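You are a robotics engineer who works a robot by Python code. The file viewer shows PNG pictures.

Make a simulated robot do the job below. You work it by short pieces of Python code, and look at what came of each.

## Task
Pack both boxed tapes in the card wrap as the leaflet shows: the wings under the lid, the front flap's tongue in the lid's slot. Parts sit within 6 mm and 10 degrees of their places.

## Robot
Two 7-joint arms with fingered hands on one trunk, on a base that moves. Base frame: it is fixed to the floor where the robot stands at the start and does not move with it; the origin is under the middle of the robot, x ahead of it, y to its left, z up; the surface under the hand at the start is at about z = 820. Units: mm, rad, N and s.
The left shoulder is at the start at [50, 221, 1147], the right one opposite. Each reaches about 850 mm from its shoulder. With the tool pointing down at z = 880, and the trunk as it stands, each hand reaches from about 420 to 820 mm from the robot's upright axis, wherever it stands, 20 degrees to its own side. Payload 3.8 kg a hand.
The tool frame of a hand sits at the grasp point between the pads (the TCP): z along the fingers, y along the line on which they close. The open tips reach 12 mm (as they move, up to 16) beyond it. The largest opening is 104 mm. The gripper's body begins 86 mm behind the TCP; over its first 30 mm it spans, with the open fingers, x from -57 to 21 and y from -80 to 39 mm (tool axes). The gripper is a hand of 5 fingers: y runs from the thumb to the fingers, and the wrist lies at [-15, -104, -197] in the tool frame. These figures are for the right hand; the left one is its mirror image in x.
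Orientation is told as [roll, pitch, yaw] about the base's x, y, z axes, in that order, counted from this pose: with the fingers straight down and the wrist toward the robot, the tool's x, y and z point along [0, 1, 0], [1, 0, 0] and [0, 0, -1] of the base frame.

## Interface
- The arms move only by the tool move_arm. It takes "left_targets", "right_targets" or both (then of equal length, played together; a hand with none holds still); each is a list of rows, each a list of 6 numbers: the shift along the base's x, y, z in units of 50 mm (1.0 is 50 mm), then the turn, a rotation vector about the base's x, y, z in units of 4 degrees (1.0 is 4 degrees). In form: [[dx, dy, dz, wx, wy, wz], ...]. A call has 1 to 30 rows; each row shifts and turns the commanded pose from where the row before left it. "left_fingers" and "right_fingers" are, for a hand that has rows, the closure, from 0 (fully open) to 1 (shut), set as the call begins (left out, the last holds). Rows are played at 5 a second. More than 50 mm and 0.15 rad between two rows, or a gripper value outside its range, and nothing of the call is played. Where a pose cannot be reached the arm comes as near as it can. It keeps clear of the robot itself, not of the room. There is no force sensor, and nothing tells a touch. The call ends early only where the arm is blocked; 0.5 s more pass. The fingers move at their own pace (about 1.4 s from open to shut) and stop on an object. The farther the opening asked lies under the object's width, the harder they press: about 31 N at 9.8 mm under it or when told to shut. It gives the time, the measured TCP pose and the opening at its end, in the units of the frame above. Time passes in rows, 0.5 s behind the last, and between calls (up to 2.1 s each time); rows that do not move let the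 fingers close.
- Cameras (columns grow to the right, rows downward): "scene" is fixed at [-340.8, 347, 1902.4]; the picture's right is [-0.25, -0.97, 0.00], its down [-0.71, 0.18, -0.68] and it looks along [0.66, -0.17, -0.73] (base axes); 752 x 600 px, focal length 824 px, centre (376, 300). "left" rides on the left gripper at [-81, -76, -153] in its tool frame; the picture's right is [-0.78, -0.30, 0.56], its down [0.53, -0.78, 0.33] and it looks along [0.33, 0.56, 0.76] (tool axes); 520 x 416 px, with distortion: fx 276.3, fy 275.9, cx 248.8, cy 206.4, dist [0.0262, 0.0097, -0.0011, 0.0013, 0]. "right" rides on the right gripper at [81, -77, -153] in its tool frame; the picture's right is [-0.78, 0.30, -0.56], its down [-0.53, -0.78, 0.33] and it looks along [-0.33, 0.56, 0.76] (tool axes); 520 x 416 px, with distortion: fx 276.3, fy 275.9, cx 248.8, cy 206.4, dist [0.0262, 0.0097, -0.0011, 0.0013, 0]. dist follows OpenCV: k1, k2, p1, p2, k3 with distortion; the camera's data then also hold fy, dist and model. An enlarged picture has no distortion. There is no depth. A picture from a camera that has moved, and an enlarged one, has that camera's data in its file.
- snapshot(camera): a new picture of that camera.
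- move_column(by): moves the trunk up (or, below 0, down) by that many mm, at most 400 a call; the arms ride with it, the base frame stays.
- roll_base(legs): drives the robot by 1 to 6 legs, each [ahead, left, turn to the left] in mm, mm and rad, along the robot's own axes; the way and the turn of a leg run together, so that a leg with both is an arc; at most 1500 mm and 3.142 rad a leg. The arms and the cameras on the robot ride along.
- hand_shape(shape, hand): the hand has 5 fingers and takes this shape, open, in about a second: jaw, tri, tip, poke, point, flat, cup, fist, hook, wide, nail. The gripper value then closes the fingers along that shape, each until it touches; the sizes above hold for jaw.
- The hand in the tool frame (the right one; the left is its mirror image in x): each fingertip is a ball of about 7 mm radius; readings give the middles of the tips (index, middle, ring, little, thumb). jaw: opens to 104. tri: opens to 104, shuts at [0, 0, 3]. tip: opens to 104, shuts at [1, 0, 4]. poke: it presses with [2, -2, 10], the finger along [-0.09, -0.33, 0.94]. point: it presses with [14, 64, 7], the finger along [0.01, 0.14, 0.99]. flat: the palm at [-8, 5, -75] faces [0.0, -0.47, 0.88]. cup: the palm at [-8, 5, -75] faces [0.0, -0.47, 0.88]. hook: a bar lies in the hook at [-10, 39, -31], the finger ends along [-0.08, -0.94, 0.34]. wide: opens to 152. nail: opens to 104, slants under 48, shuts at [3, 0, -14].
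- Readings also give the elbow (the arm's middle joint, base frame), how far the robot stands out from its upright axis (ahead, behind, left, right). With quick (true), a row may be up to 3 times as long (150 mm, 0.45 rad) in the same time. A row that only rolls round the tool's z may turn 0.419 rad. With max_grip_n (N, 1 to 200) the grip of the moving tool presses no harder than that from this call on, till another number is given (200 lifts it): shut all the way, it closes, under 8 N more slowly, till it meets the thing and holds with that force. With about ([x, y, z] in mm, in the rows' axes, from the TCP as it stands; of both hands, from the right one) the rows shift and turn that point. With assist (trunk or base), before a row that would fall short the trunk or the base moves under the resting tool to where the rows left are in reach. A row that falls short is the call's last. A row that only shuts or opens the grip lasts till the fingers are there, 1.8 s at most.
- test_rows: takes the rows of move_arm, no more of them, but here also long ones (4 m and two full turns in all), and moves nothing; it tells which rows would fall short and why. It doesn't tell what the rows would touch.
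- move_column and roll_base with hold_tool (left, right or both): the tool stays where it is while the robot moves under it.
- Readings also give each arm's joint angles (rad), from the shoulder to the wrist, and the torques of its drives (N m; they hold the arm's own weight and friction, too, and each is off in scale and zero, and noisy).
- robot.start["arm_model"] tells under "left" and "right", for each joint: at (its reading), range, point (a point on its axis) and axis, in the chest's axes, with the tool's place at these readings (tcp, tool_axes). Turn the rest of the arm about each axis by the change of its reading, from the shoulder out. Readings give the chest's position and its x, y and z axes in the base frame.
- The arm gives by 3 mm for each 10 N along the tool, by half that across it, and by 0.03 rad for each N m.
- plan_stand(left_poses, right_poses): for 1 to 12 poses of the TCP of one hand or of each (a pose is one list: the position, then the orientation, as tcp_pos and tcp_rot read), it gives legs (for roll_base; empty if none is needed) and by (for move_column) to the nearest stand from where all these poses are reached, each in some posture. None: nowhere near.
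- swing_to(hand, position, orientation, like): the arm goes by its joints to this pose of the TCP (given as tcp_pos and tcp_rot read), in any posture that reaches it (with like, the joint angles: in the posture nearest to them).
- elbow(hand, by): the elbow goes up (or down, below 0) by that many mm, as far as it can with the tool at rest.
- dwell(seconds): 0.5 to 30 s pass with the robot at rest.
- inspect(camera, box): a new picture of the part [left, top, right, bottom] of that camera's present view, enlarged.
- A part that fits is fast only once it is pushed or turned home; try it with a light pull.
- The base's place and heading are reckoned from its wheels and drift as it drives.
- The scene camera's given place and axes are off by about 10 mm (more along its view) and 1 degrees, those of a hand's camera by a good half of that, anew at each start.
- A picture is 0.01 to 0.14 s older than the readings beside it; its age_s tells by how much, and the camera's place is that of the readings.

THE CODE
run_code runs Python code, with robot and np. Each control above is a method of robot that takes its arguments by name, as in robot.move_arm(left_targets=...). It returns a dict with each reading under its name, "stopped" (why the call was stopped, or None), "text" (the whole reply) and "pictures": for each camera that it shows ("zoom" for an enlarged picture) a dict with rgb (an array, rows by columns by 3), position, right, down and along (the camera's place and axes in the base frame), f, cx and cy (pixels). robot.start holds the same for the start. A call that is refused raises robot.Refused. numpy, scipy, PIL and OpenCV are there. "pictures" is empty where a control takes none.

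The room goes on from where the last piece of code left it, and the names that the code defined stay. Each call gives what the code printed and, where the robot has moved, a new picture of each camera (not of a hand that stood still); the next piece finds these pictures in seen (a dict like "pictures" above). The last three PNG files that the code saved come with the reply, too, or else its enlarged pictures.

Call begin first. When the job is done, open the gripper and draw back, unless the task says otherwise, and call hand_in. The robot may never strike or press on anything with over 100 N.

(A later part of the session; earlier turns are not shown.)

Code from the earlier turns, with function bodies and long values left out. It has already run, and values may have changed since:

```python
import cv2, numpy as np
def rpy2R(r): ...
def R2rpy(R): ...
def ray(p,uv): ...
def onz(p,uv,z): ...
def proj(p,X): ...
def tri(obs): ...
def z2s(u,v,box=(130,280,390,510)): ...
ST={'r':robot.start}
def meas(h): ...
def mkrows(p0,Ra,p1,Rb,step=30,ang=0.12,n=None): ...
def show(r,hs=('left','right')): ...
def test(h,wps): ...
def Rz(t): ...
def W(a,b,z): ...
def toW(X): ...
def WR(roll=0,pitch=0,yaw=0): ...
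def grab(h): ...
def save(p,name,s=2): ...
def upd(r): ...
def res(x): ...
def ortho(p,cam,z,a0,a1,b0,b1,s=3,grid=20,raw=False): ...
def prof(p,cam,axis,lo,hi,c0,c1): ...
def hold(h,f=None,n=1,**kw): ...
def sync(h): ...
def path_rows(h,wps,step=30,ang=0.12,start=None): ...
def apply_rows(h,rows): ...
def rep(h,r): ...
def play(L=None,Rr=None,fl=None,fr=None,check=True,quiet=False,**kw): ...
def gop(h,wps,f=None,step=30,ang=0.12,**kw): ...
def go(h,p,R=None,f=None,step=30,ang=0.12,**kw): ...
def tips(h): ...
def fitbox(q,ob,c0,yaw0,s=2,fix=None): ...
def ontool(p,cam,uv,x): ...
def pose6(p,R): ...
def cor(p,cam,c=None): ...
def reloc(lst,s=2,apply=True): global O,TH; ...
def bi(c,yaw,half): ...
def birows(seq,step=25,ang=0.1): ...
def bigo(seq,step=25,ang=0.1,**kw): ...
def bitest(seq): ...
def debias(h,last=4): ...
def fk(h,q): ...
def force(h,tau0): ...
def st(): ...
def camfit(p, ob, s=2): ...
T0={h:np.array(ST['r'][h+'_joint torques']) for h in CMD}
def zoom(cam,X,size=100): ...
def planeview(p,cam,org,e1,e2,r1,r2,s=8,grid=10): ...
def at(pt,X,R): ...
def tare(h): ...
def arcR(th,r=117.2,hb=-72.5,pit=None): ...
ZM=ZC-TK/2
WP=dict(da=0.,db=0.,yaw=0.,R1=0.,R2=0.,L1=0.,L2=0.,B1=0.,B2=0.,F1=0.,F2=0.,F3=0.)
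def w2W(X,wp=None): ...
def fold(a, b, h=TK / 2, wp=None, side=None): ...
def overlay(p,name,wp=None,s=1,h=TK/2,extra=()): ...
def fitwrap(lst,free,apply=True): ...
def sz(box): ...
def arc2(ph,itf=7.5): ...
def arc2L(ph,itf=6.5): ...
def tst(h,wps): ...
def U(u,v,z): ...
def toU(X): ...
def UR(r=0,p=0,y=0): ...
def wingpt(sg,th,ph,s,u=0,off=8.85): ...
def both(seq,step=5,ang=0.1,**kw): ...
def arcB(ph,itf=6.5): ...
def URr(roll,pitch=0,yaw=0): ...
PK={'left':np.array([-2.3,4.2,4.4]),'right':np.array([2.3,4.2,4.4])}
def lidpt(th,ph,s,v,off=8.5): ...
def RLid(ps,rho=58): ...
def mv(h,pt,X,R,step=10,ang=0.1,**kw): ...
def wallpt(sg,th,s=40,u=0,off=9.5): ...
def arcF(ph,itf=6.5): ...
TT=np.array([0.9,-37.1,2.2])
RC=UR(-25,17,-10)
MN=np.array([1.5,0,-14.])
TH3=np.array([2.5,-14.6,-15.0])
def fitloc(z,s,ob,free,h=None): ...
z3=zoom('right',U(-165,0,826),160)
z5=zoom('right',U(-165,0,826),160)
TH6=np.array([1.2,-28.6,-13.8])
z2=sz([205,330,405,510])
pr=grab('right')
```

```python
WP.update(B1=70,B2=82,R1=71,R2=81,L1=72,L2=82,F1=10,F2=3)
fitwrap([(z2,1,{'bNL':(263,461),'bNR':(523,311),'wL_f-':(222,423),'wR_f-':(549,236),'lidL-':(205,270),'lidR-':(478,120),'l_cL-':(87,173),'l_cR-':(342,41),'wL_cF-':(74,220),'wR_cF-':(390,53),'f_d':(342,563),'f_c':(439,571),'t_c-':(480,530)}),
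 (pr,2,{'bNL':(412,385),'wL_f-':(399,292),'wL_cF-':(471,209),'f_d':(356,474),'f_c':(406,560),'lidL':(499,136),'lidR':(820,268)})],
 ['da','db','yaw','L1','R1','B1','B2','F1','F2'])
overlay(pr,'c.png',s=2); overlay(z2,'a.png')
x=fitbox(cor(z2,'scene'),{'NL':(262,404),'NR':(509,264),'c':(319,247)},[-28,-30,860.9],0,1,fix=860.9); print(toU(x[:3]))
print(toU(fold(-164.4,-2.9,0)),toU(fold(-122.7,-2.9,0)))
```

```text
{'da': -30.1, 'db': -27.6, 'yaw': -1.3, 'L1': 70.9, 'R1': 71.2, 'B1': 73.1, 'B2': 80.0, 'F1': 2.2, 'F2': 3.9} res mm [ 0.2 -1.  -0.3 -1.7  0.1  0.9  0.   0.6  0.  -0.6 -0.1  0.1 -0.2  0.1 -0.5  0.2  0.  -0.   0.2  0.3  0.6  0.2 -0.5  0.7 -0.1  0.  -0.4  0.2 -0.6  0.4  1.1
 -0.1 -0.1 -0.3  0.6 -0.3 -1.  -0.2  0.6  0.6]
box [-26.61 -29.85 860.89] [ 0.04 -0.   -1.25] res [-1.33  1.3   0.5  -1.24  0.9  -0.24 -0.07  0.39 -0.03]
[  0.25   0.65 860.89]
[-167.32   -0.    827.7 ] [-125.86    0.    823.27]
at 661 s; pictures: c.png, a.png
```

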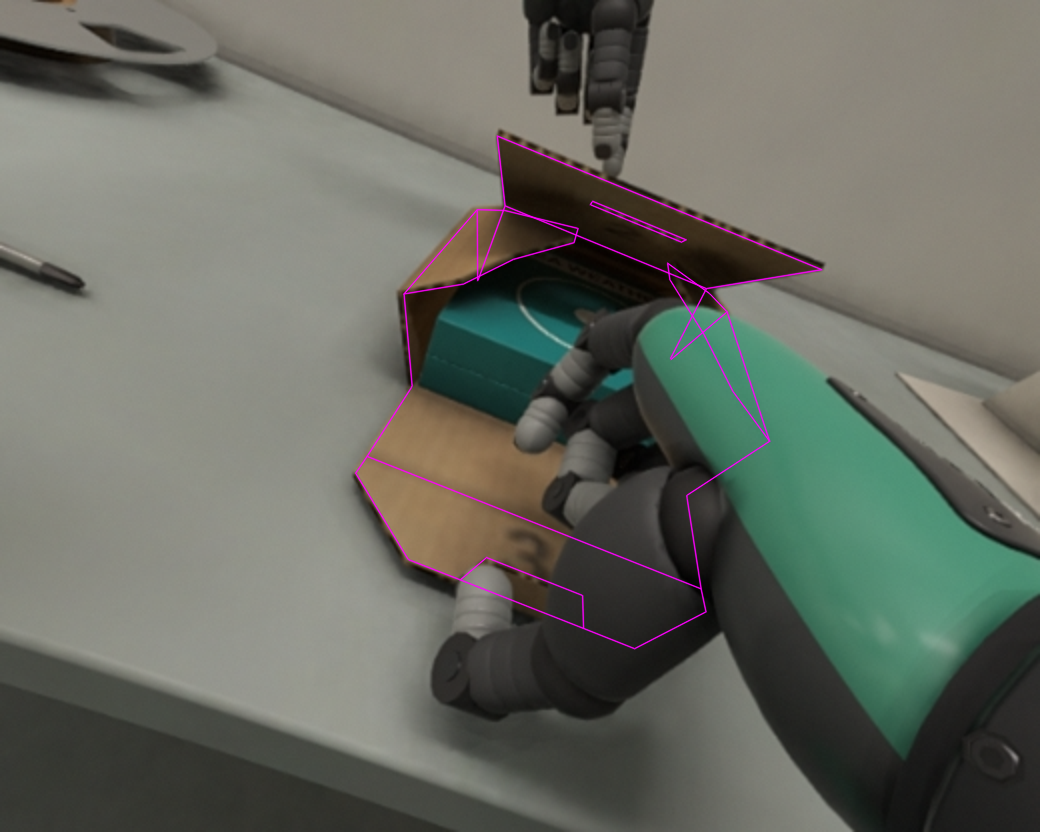

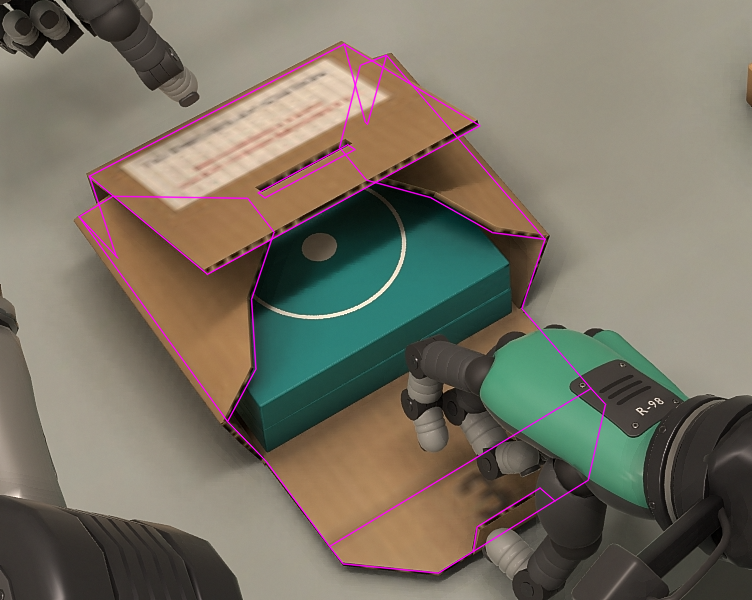

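```python
mv('right',MN,U(-163,0,858),UR(0,0,0),step=6,ang=0.08)
mv('right',MN,U(-165.5,0,838),UR(0,8,0),step=4,ang=0.05,f=0.8); debias('right',4)
mv('right',MN,U(-165.5,0,836.3),UR(0,12,0),step=2,ang=0.05); tare('right')
hold('right',1,4,max_grip_n=7); print([toU(t).round(1) for t in tips('right')[[0,4]]],ST['r']['right_gripper_width'])
z5=zoom('right',U(-165,0,830),160); save(z5,'b.png',2)
for a,pit in [(15,16),(22,21),(30,26)]:
    t=np.radians(a); mv('right',MN,U(-70.75-96*np.cos(t),0,ZM+96*np.sin(t)),UR(0,pit,0),step=3,ang=0.04)
pr=grab('right'); save(pr,'c.png')
z2=sz([205,330,405,510]); save(z2,'a.png',1)
```

```text
r [-163.   -0.  858.] e [ 1.4 -0.9 -3.1] F [3.1 1.3 0.6] ix [-133.6   -1.4  855. ] th [-190.3   -1.5  855.8] w 42.4
r [-165.5   -0.   838. ] e [ 1.5 -1.4 -0.7] F [ 3.1  1.5 -0.2] ix [-147.4    0.5  834.8] th [-181.   -1.  840.] w 20.8
r [-165.5   -0.   836.3] e [-0.8  0.6  1.7] F [3.3 0.9 0.4] ix [-148.8    1.4  834.4] th [-183.2    0.7  842. ] w 21.2
[array([-161.4,    2. ,  834.2]), array([-175.6,    1. ,  840.6])] 0.1
r [-163.5   -0.   846. ] e [-1.4  0.2  1.3] F [-0.5 -0.   1.8] ix [-161.6    3.2  845.2] th [-174.2    1.2  851.8] w 0.1
r [-159.8   -0.   857.1] e [-0.5  0.3 -0. ] F [-1.6 -1.1  3.1] ix [-157.2    3.3  854.7] th [-169.1    1.2  862.4] w 0.1
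r [-153.9   -0.   869.1] e [-1.2  0.3  0.5] F [0.5 0.5 4.2] ix [-152.3    3.3  867. ] th [-163.5    1.3  875.8] w 0.1
at 672 s; pictures: scene, right, b.png, c.png, a.png
```

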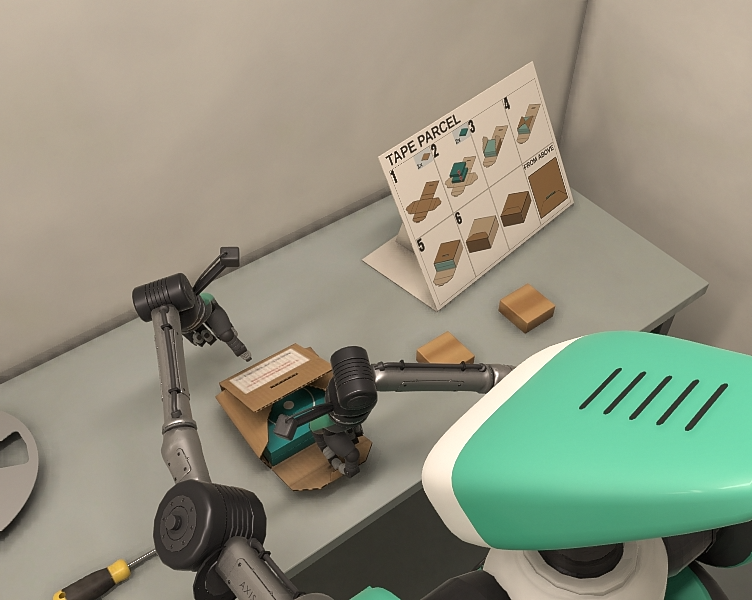

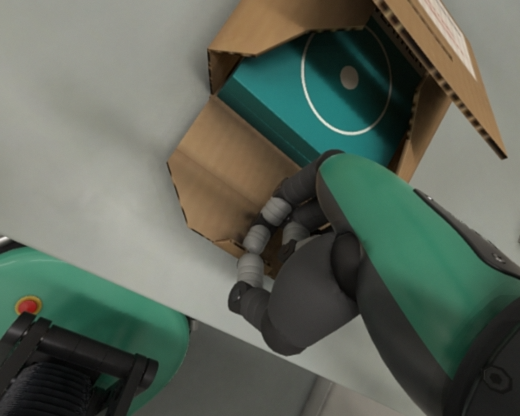

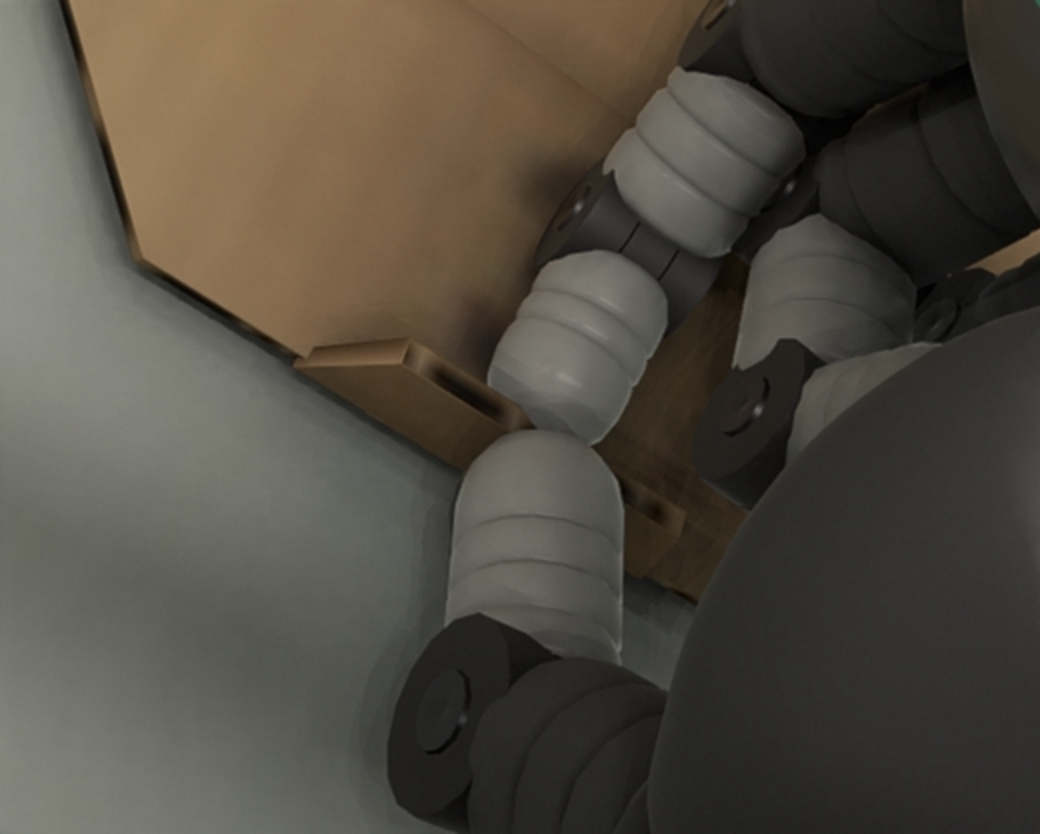

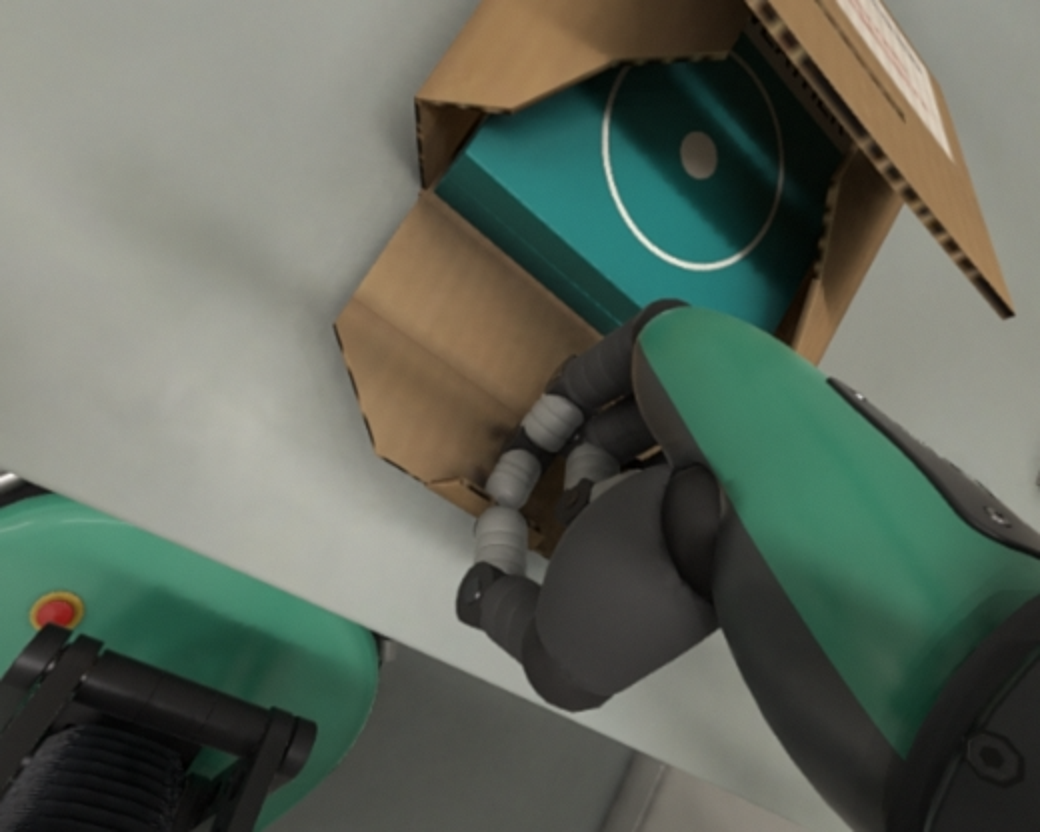

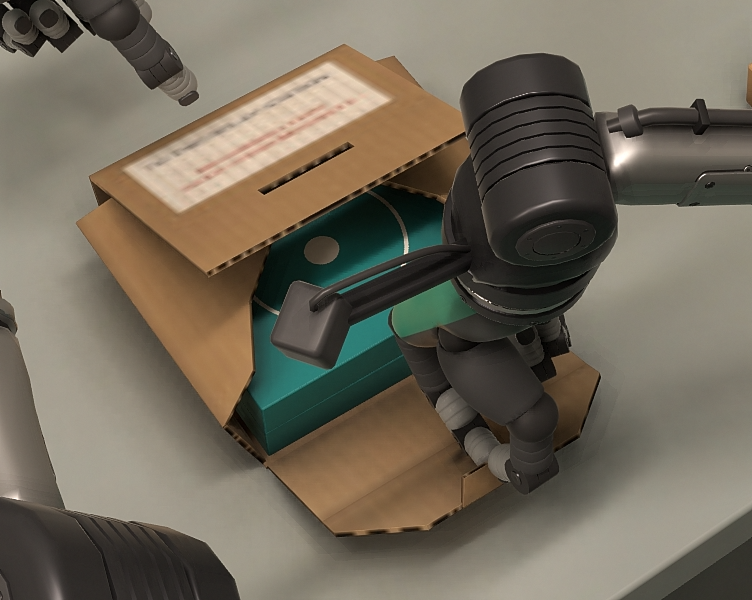

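```python
for a,pit in [(38,29)]:
    t=np.radians(a); mv('right',MN,U(-70.75-96*np.cos(t),0,ZM+96*np.sin(t)),UR(0,pit,0),step=3,ang=0.04)
hold('right',0.6,4,max_grip_n=40)
mv('right',TH6,U(-186,0,880),UR(0,0,0),step=6,ang=0.08)
pr=grab('right'); save(pr,'c.png')
z2=sz([205,330,405,510]); save(z2,'a.png',1)
```

```text
r [-146.4   -0.   880.3] e [-2.1  0.7  0.2] F [ 1.5 -1.3  3.7] ix [-145.8    3.7  877.7] th [-156.6    1.7  887. ] w 0.1
r [-186.   -0.  880.] e [-0.9  2.5  0.4] F [ 1.1  0.5 -1.4] ix [-130.3    2.4  880.7] th [-187.6    1.7  881.4] w 42.3
at 677 s; pictures: scene, right, c.png, a.png
```

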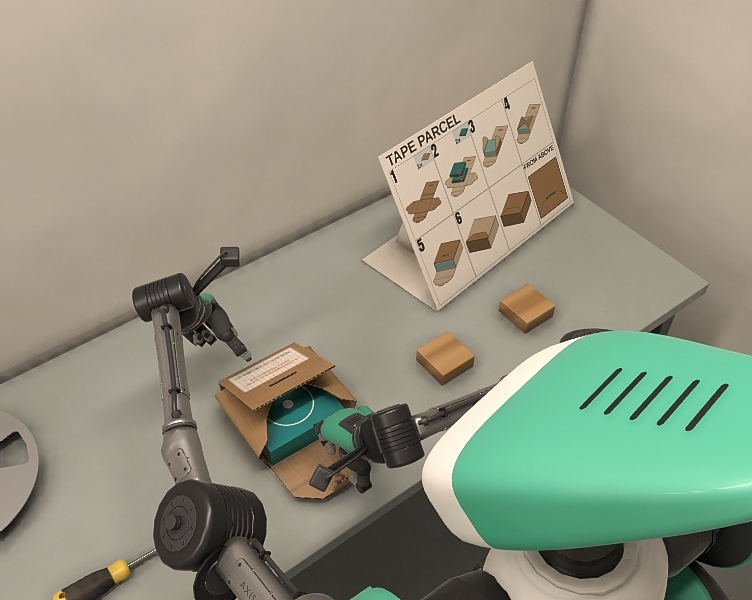

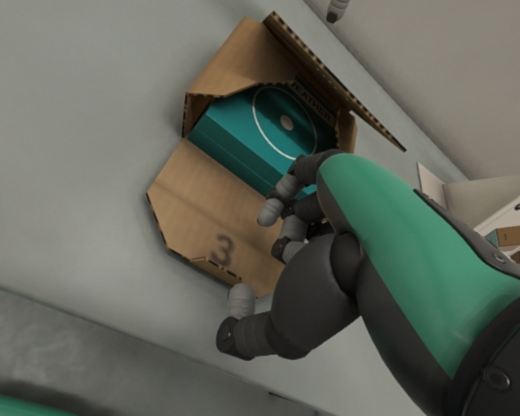

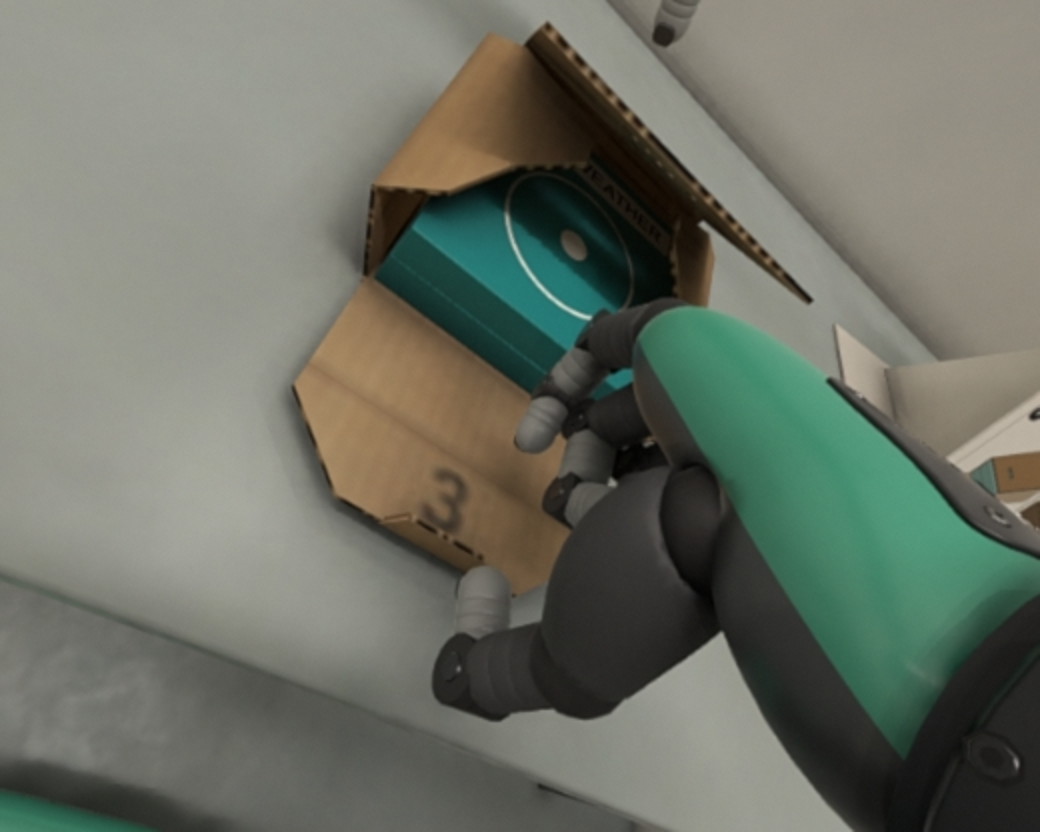

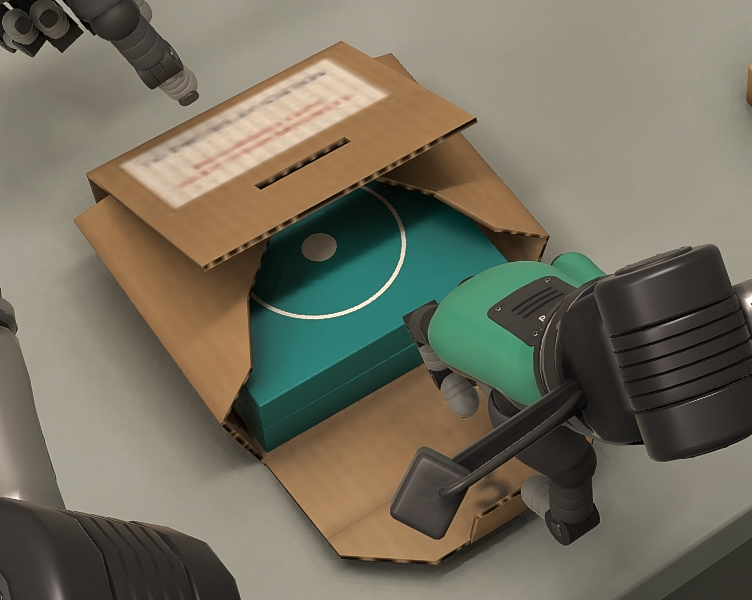

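```python
WP.update(F1=10,F2=4)
fitwrap([(z2,1,{'bNL':(263,461),'wL_f-':(222,423),'wR_f-':(549,236),'wL_cF-':(74,220),'wR_cF-':(390,53),'f_d':(339,555),'f_c':(436,559),'t_c-':(478,517)}),
 (pr,2,{'bNL':(366,277),'wL_f-':(373,186),'wL_cF-':(490,34),'f_d':(294,386),'f_c':(336,493),'t_c':(413,514),'t_b':(484,558)})],
 ['da','db','yaw','F1','F2','F3'])
overlay(pr,'c.png',s=2)
print(toU(fold(-164.4,-2.9,0)),toU(fold(-122.7,-2.9,0)))
```

```text
{'da': -30.2, 'db': -27.3, 'yaw': -1.3, 'F1': 6.8, 'F2': 4.4, 'F3': 89.1} res mm [-0.1 -0.7 -0.2  1.2 -0.1  1.  -0.2  0.1  0.2  0.6  0.9  0.8 -0.4  1.5  0.   1.6  0.8 -0.5  0.3 -0.2  0.6 -0.6  0.8 -0.5  0.8  0.1  0.  -0.7  2.2 -0.3]
[-166.41   -0.    835.85] [-125.51   -0.    827.71]
at 677 s; pictures: c.png
```

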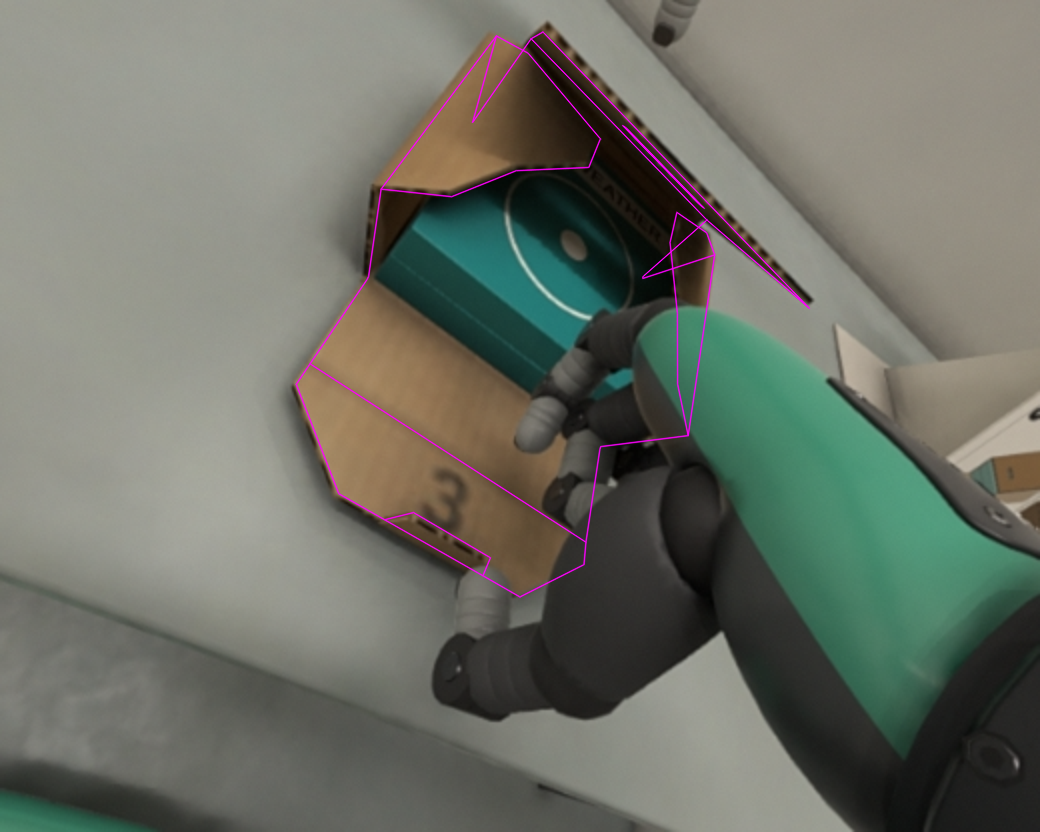

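```python
VF=20
mv('right',TH6,U(-182,VF,850),UR(10,-9,0),step=8,ang=0.08); debias('right',3)
mv('right',TH6,U(-180,VF,829),UR(10,-9,0),step=4); tare('right')
mv('right',TH6,U(-168,VF,828.5),UR(10,-9,0),step=3)
mv('right',TH6,U(-159,VF,832),UR(12,-11,0),step=3)
mv('right',TH6,U(-157,VF,842),UR(22,-20,0),step=3,ang=0.06)
RLw=URr(-22,-10,-70)
mv('left',TT,U(50,110,960),UR(-20,5,-30),step=20,ang=0.1)
upd(robot.hand_shape(shape='poke',hand='left')); hold('left',1,4)
print(ST['r']['left_fingertips'])
tst('left',[at(PK['left'],U(-60,130,940),RLw),at(PK['left'],U(-100,56,880),RLw),at(PK['left'],U(-100,52,826),RLw)])
pr=grab('right'); save(pr,'c.png')
```

```text
r [-182.   20.  850.] e [-1.9  1.2  0.3] F [-1.7 -2.   0.4] ix [-128.    21.   859.4] th [-184.7   20.2  851. ] w 42.3
r [-180.   20.  829.] e [ 1.3 -0.7 -1.3] F [-2.  -1.6  0.1] ix [-122.8   19.   836.8] th [-179.5   18.6  828.4] w 42.3
r [-168.    20.   828.5] e [0.8 0.2 1.1] F [-0.7 -0.7  1.6] ix [-111.3   19.9  838.7] th [-167.9   20.8  830.3] w 41.8
r [-159.   20.  832.] e [ 1.3  1.4 -0.6] F [1.6 1.4 1.3] ix [-101.9   21.3  841.9] th [-158.5   21.9  832.1] w 41.7
r [-157.   20.  842.] e [-1.3 -1.3  0.3] F [-4.1 -2.8  3.1] ix [-104.8   18.6  861.4] th [-159.2   18.4  843.8] w 42.3
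l [ 50. 110. 960.] e [ 2.  -1.4 -3.3] F [-0.5  1.5  0.5] ix [113.9  70.4 949.4] th [ 51.5 108.2 956.1] w 57.0
[[-3.0, 1.0, 3.0], [7.9, -3.9, -46.7], [24.9, -7.0, -55.7], [36.9, -9.0, -62.3], [-6.0, -2.5, -41.2]]
every row is in reach
at 690 s; pictures: scene, right, left, c.png
```

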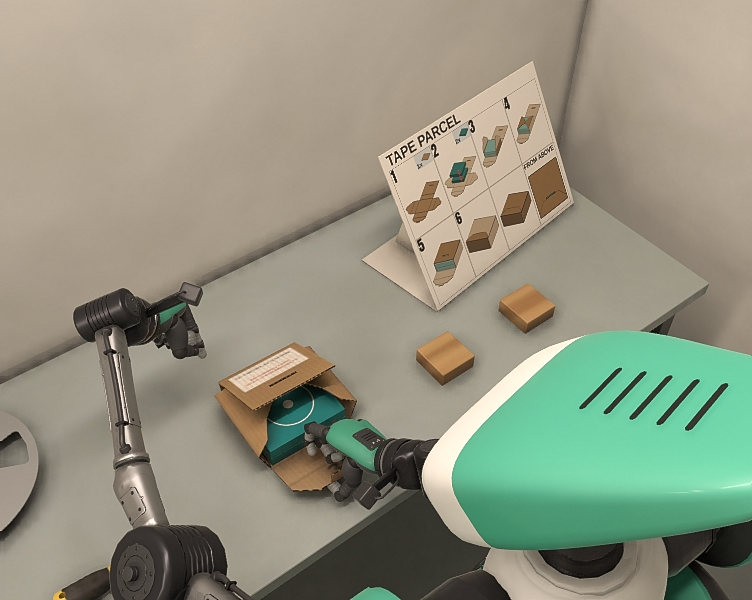

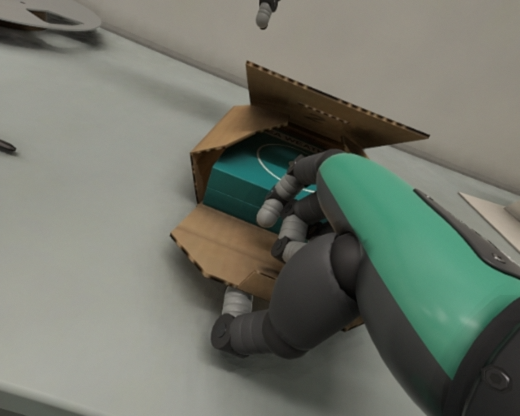

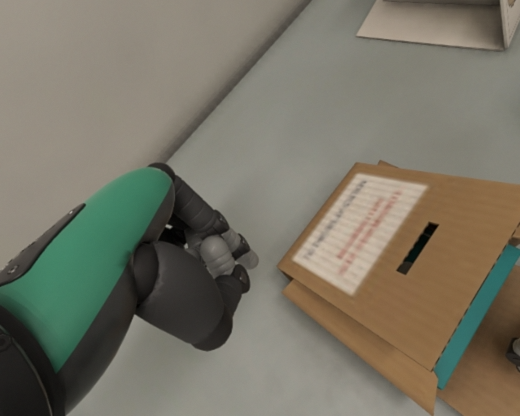

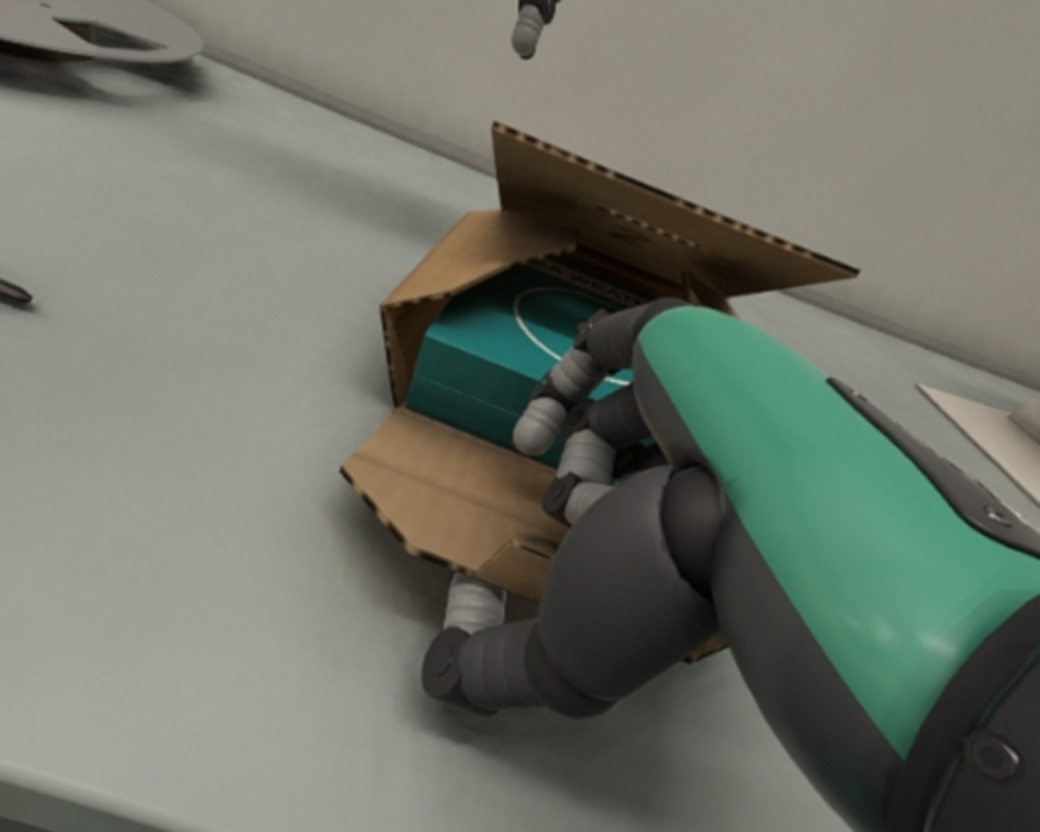

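```python
PKL=np.array([-3.,1,3])
mv('left',PKL,U(-40,140,940),RLw,step=22,ang=0.1)
mv('left',PKL,U(-107,75,895),RLw,step=15)
mv('left',PKL,U(-106,61,852),RLw,step=8); tare('left'); debias('left',3)
pr=grab('right'); save(pr,'c.png')
pl=grab('left'); WP.update(F1=13,F2=10,F3=92); overlay(pl,'b.png',s=2)
z2=sz([205,330,405,510]); overlay(z2,'a.png')
```

```text
l [-40. 140. 940.] e [ 1.3  2.  -1.6] F [-3.6  5.5 -0.8] ix [-38.7 142.1 938.4] th [-30.1 157.2 979.3] w 0.0
l [-107.   75.  895.] e [ 1.  -2.9 -0.9] F [-3.6  6.8 -2.1] ix [-105.9   72.1  894.1] th [-97.3  87.1 935.1] w 0.0
l [-106.   61.  852.] e [ 0.8 -2.2  0. ] F [-4.5  6.3 -3.1] ix [-105.2   58.8  852. ] th [-96.6  73.9 893. ] w 0.0
at 695 s; pictures: scene, left, c.png, b.png, a.png
```

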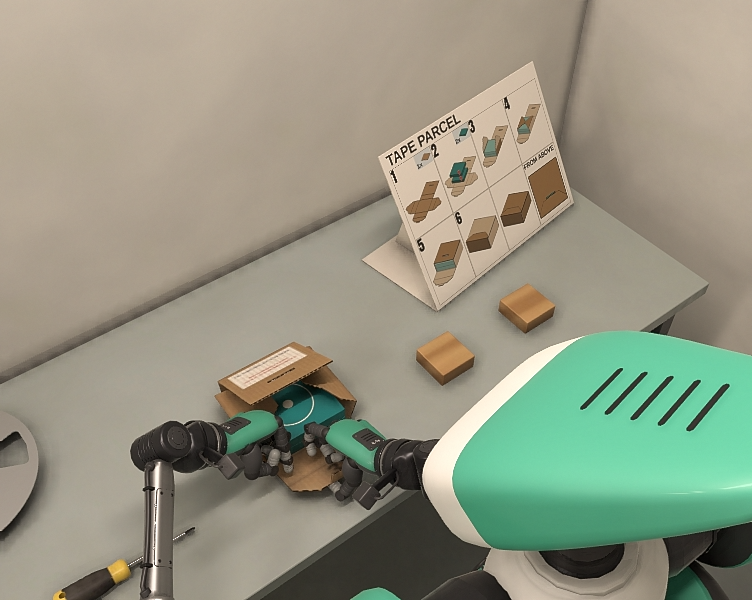

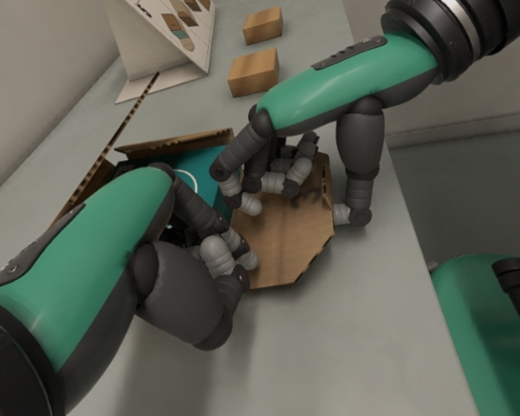

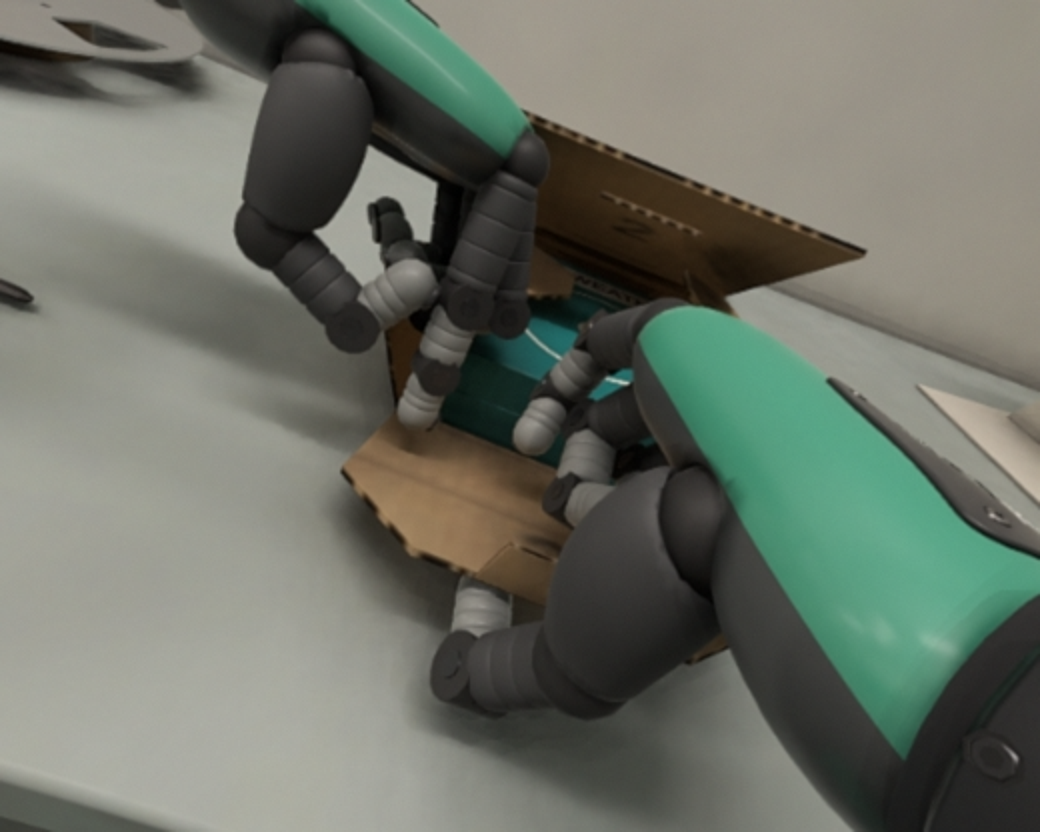

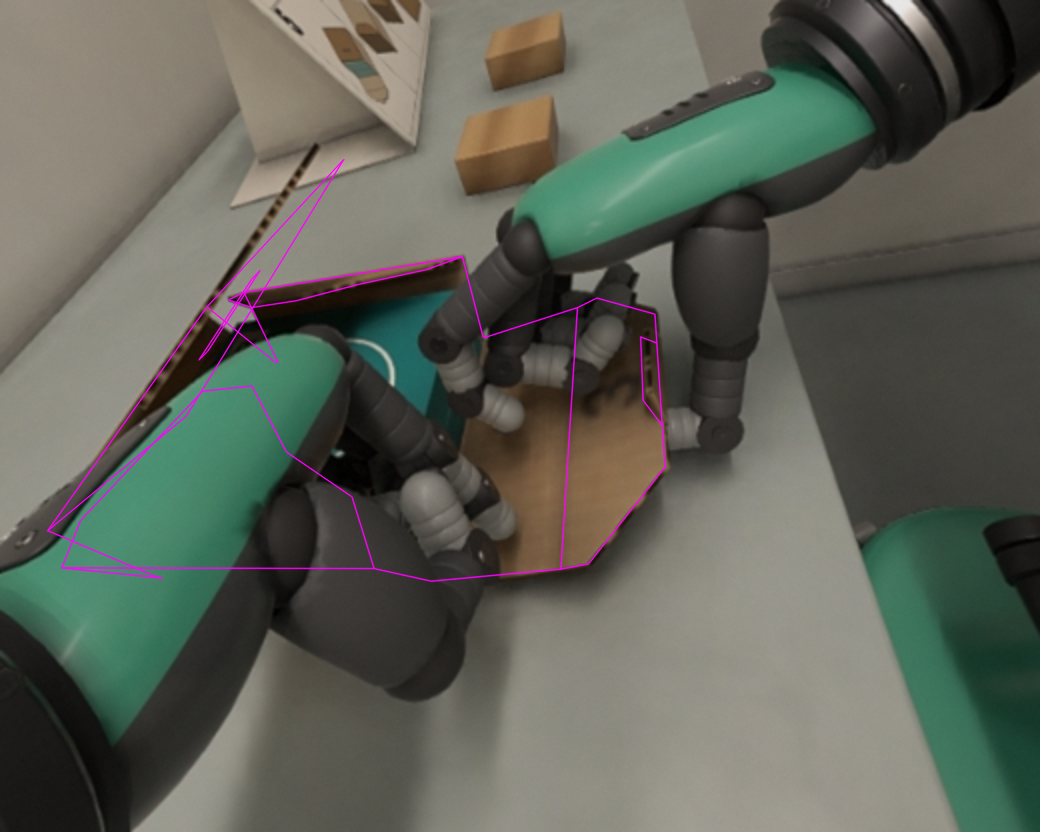

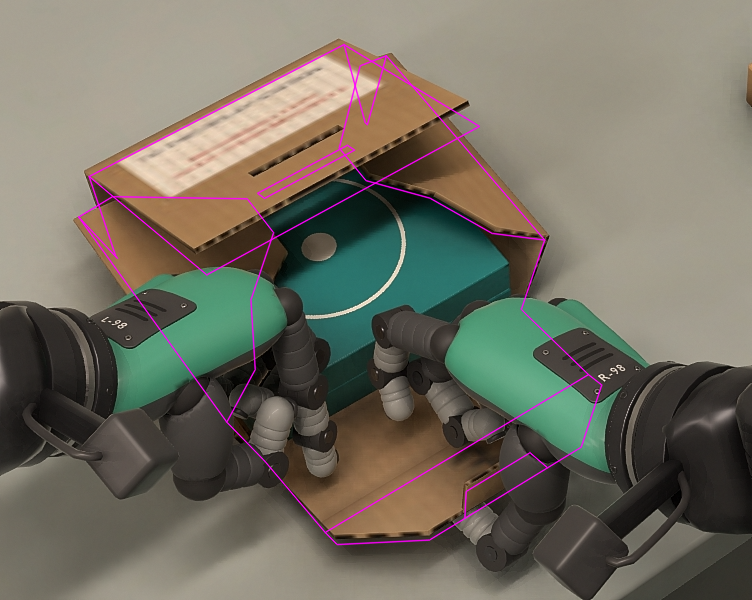

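```python
RLw=URr(-18,-27,-75)
mv('left',PKL,U(-107,60,852),RLw,step=8,ang=0.06)
mv('right',TH6,U(-156,25,841),UR(22,-20,0),step=3)
tare('left'); tare('right')
z2=sz([205,330,405,510]); save(z2,'c.png',1)
for z in (840,833,827,823):
    mv('left',PKL,U(-107,60,z),RLw,step=3)
WP.update(F1=0,F2=47)
pl=grab('left'); overlay(pl,'b.png',s=2)
z2=sz([205,330,405,510]); overlay(z2,'a.png')
```

```text
l [-107.   60.  852.] e [-0.3  0.6 -0.5] F [-3.1  0.2  0.9] ix [-107.3   60.6  851.5] th [-104.9   85.1  888.5] w 0.0
r [-156.   25.  841.] e [-1.1  0.2  0.9] F [-1.2 -1.7  2.7] ix [-103.6   25.2  861. ] th [-157.7   25.6  843.1] w 42.5
l [-107.   60.  840.] e [0.9 1.6 3.2] F [-0.8 -1.8 -7.3] ix [-106.1   61.7  843.2] th [-103.8   86.3  880.1] w 0.0
l [-107.   60.  833.] e [1.3 2.9 7.1] F [ -1.3  -5.1 -17.9] ix [-103.5   61.8  840. ] th [-104.4   87.5  877. ] w 0.0
l [-107.   60.  827.] e [ 2.7  3.8 11.7] F [ -1.9  -8.7 -25.6] ix [-103.    63.3  838.1] th [-103.4   88.5  875.6] w 0.0
l [-107.   60.  823.] e [ 3.   5.2 13.8] F [ -0.9 -12.2 -31.7] ix [-103.    64.3  836. ] th [-103.5   89.9  873.7] w 0.0
at 703 s; pictures: scene, right, left, c.png, b.png, a.png
```

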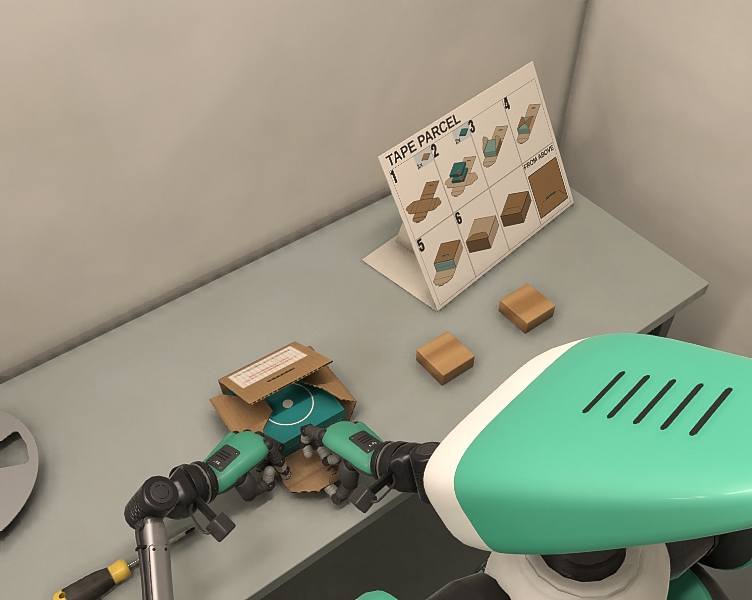

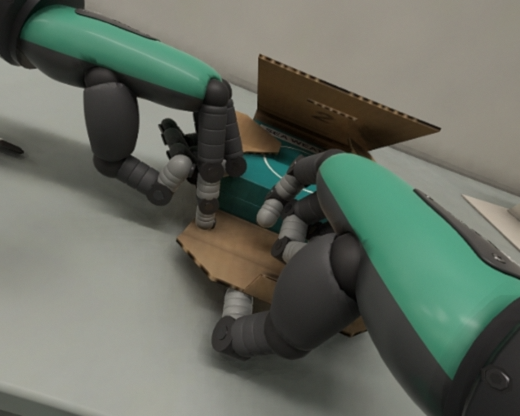

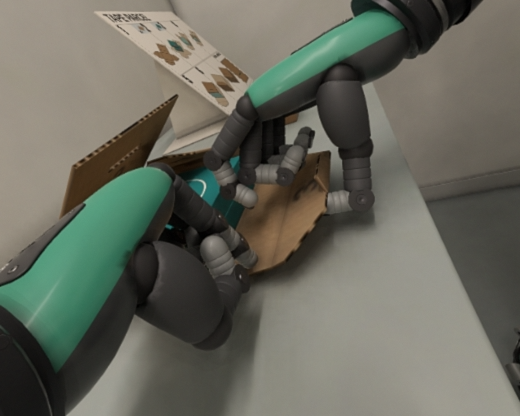

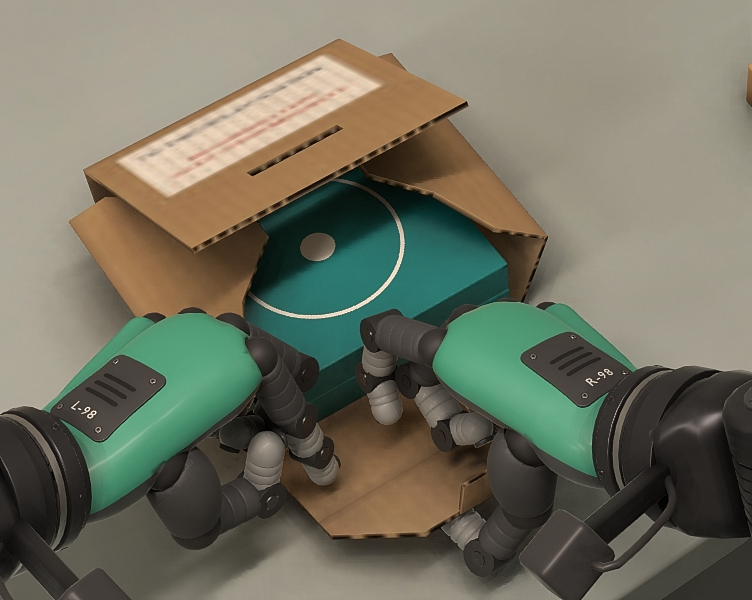

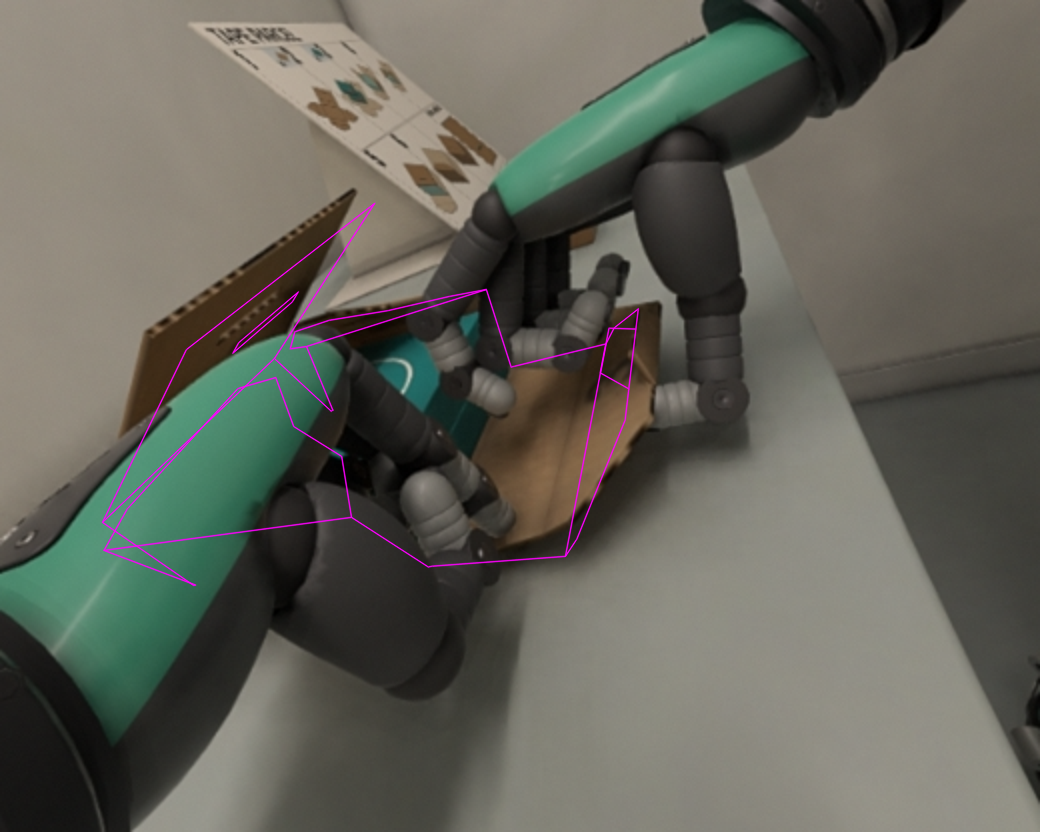

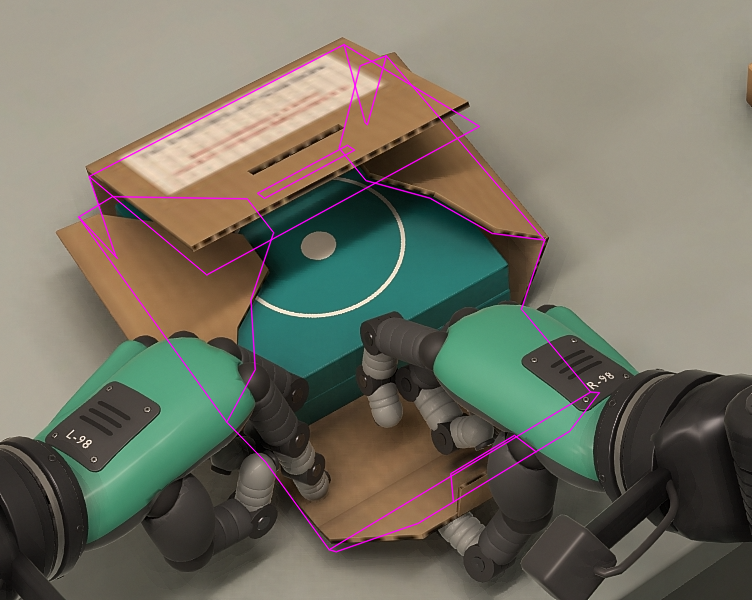

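```python
mv('left',PKL,U(-108,60,850),RLw,step=6)
mv('left',PKL,U(-125,75,895),RLw,step=10)
z2=sz([195,330,395,510]); save(z2,'a.png',1)
pr=grab('right'); save(pr,'c.png')
```

```text
l [-108.   60.  850.] e [-0.8 -0.5 -1.7] F [ 0.2 -0.4  0.4] ix [-109.3   61.8  847.6] th [-106.2   84.1  885.2] w 0.0
l [-125.   75.  895.] e [-2.1  1.7  0.9] F [-0.7  2.  -0.8] ix [-127.2   76.6  895.4] th [-124.6  101.3  932.8] w 0.0
at 706 s; pictures: scene, left, a.png, c.png
```

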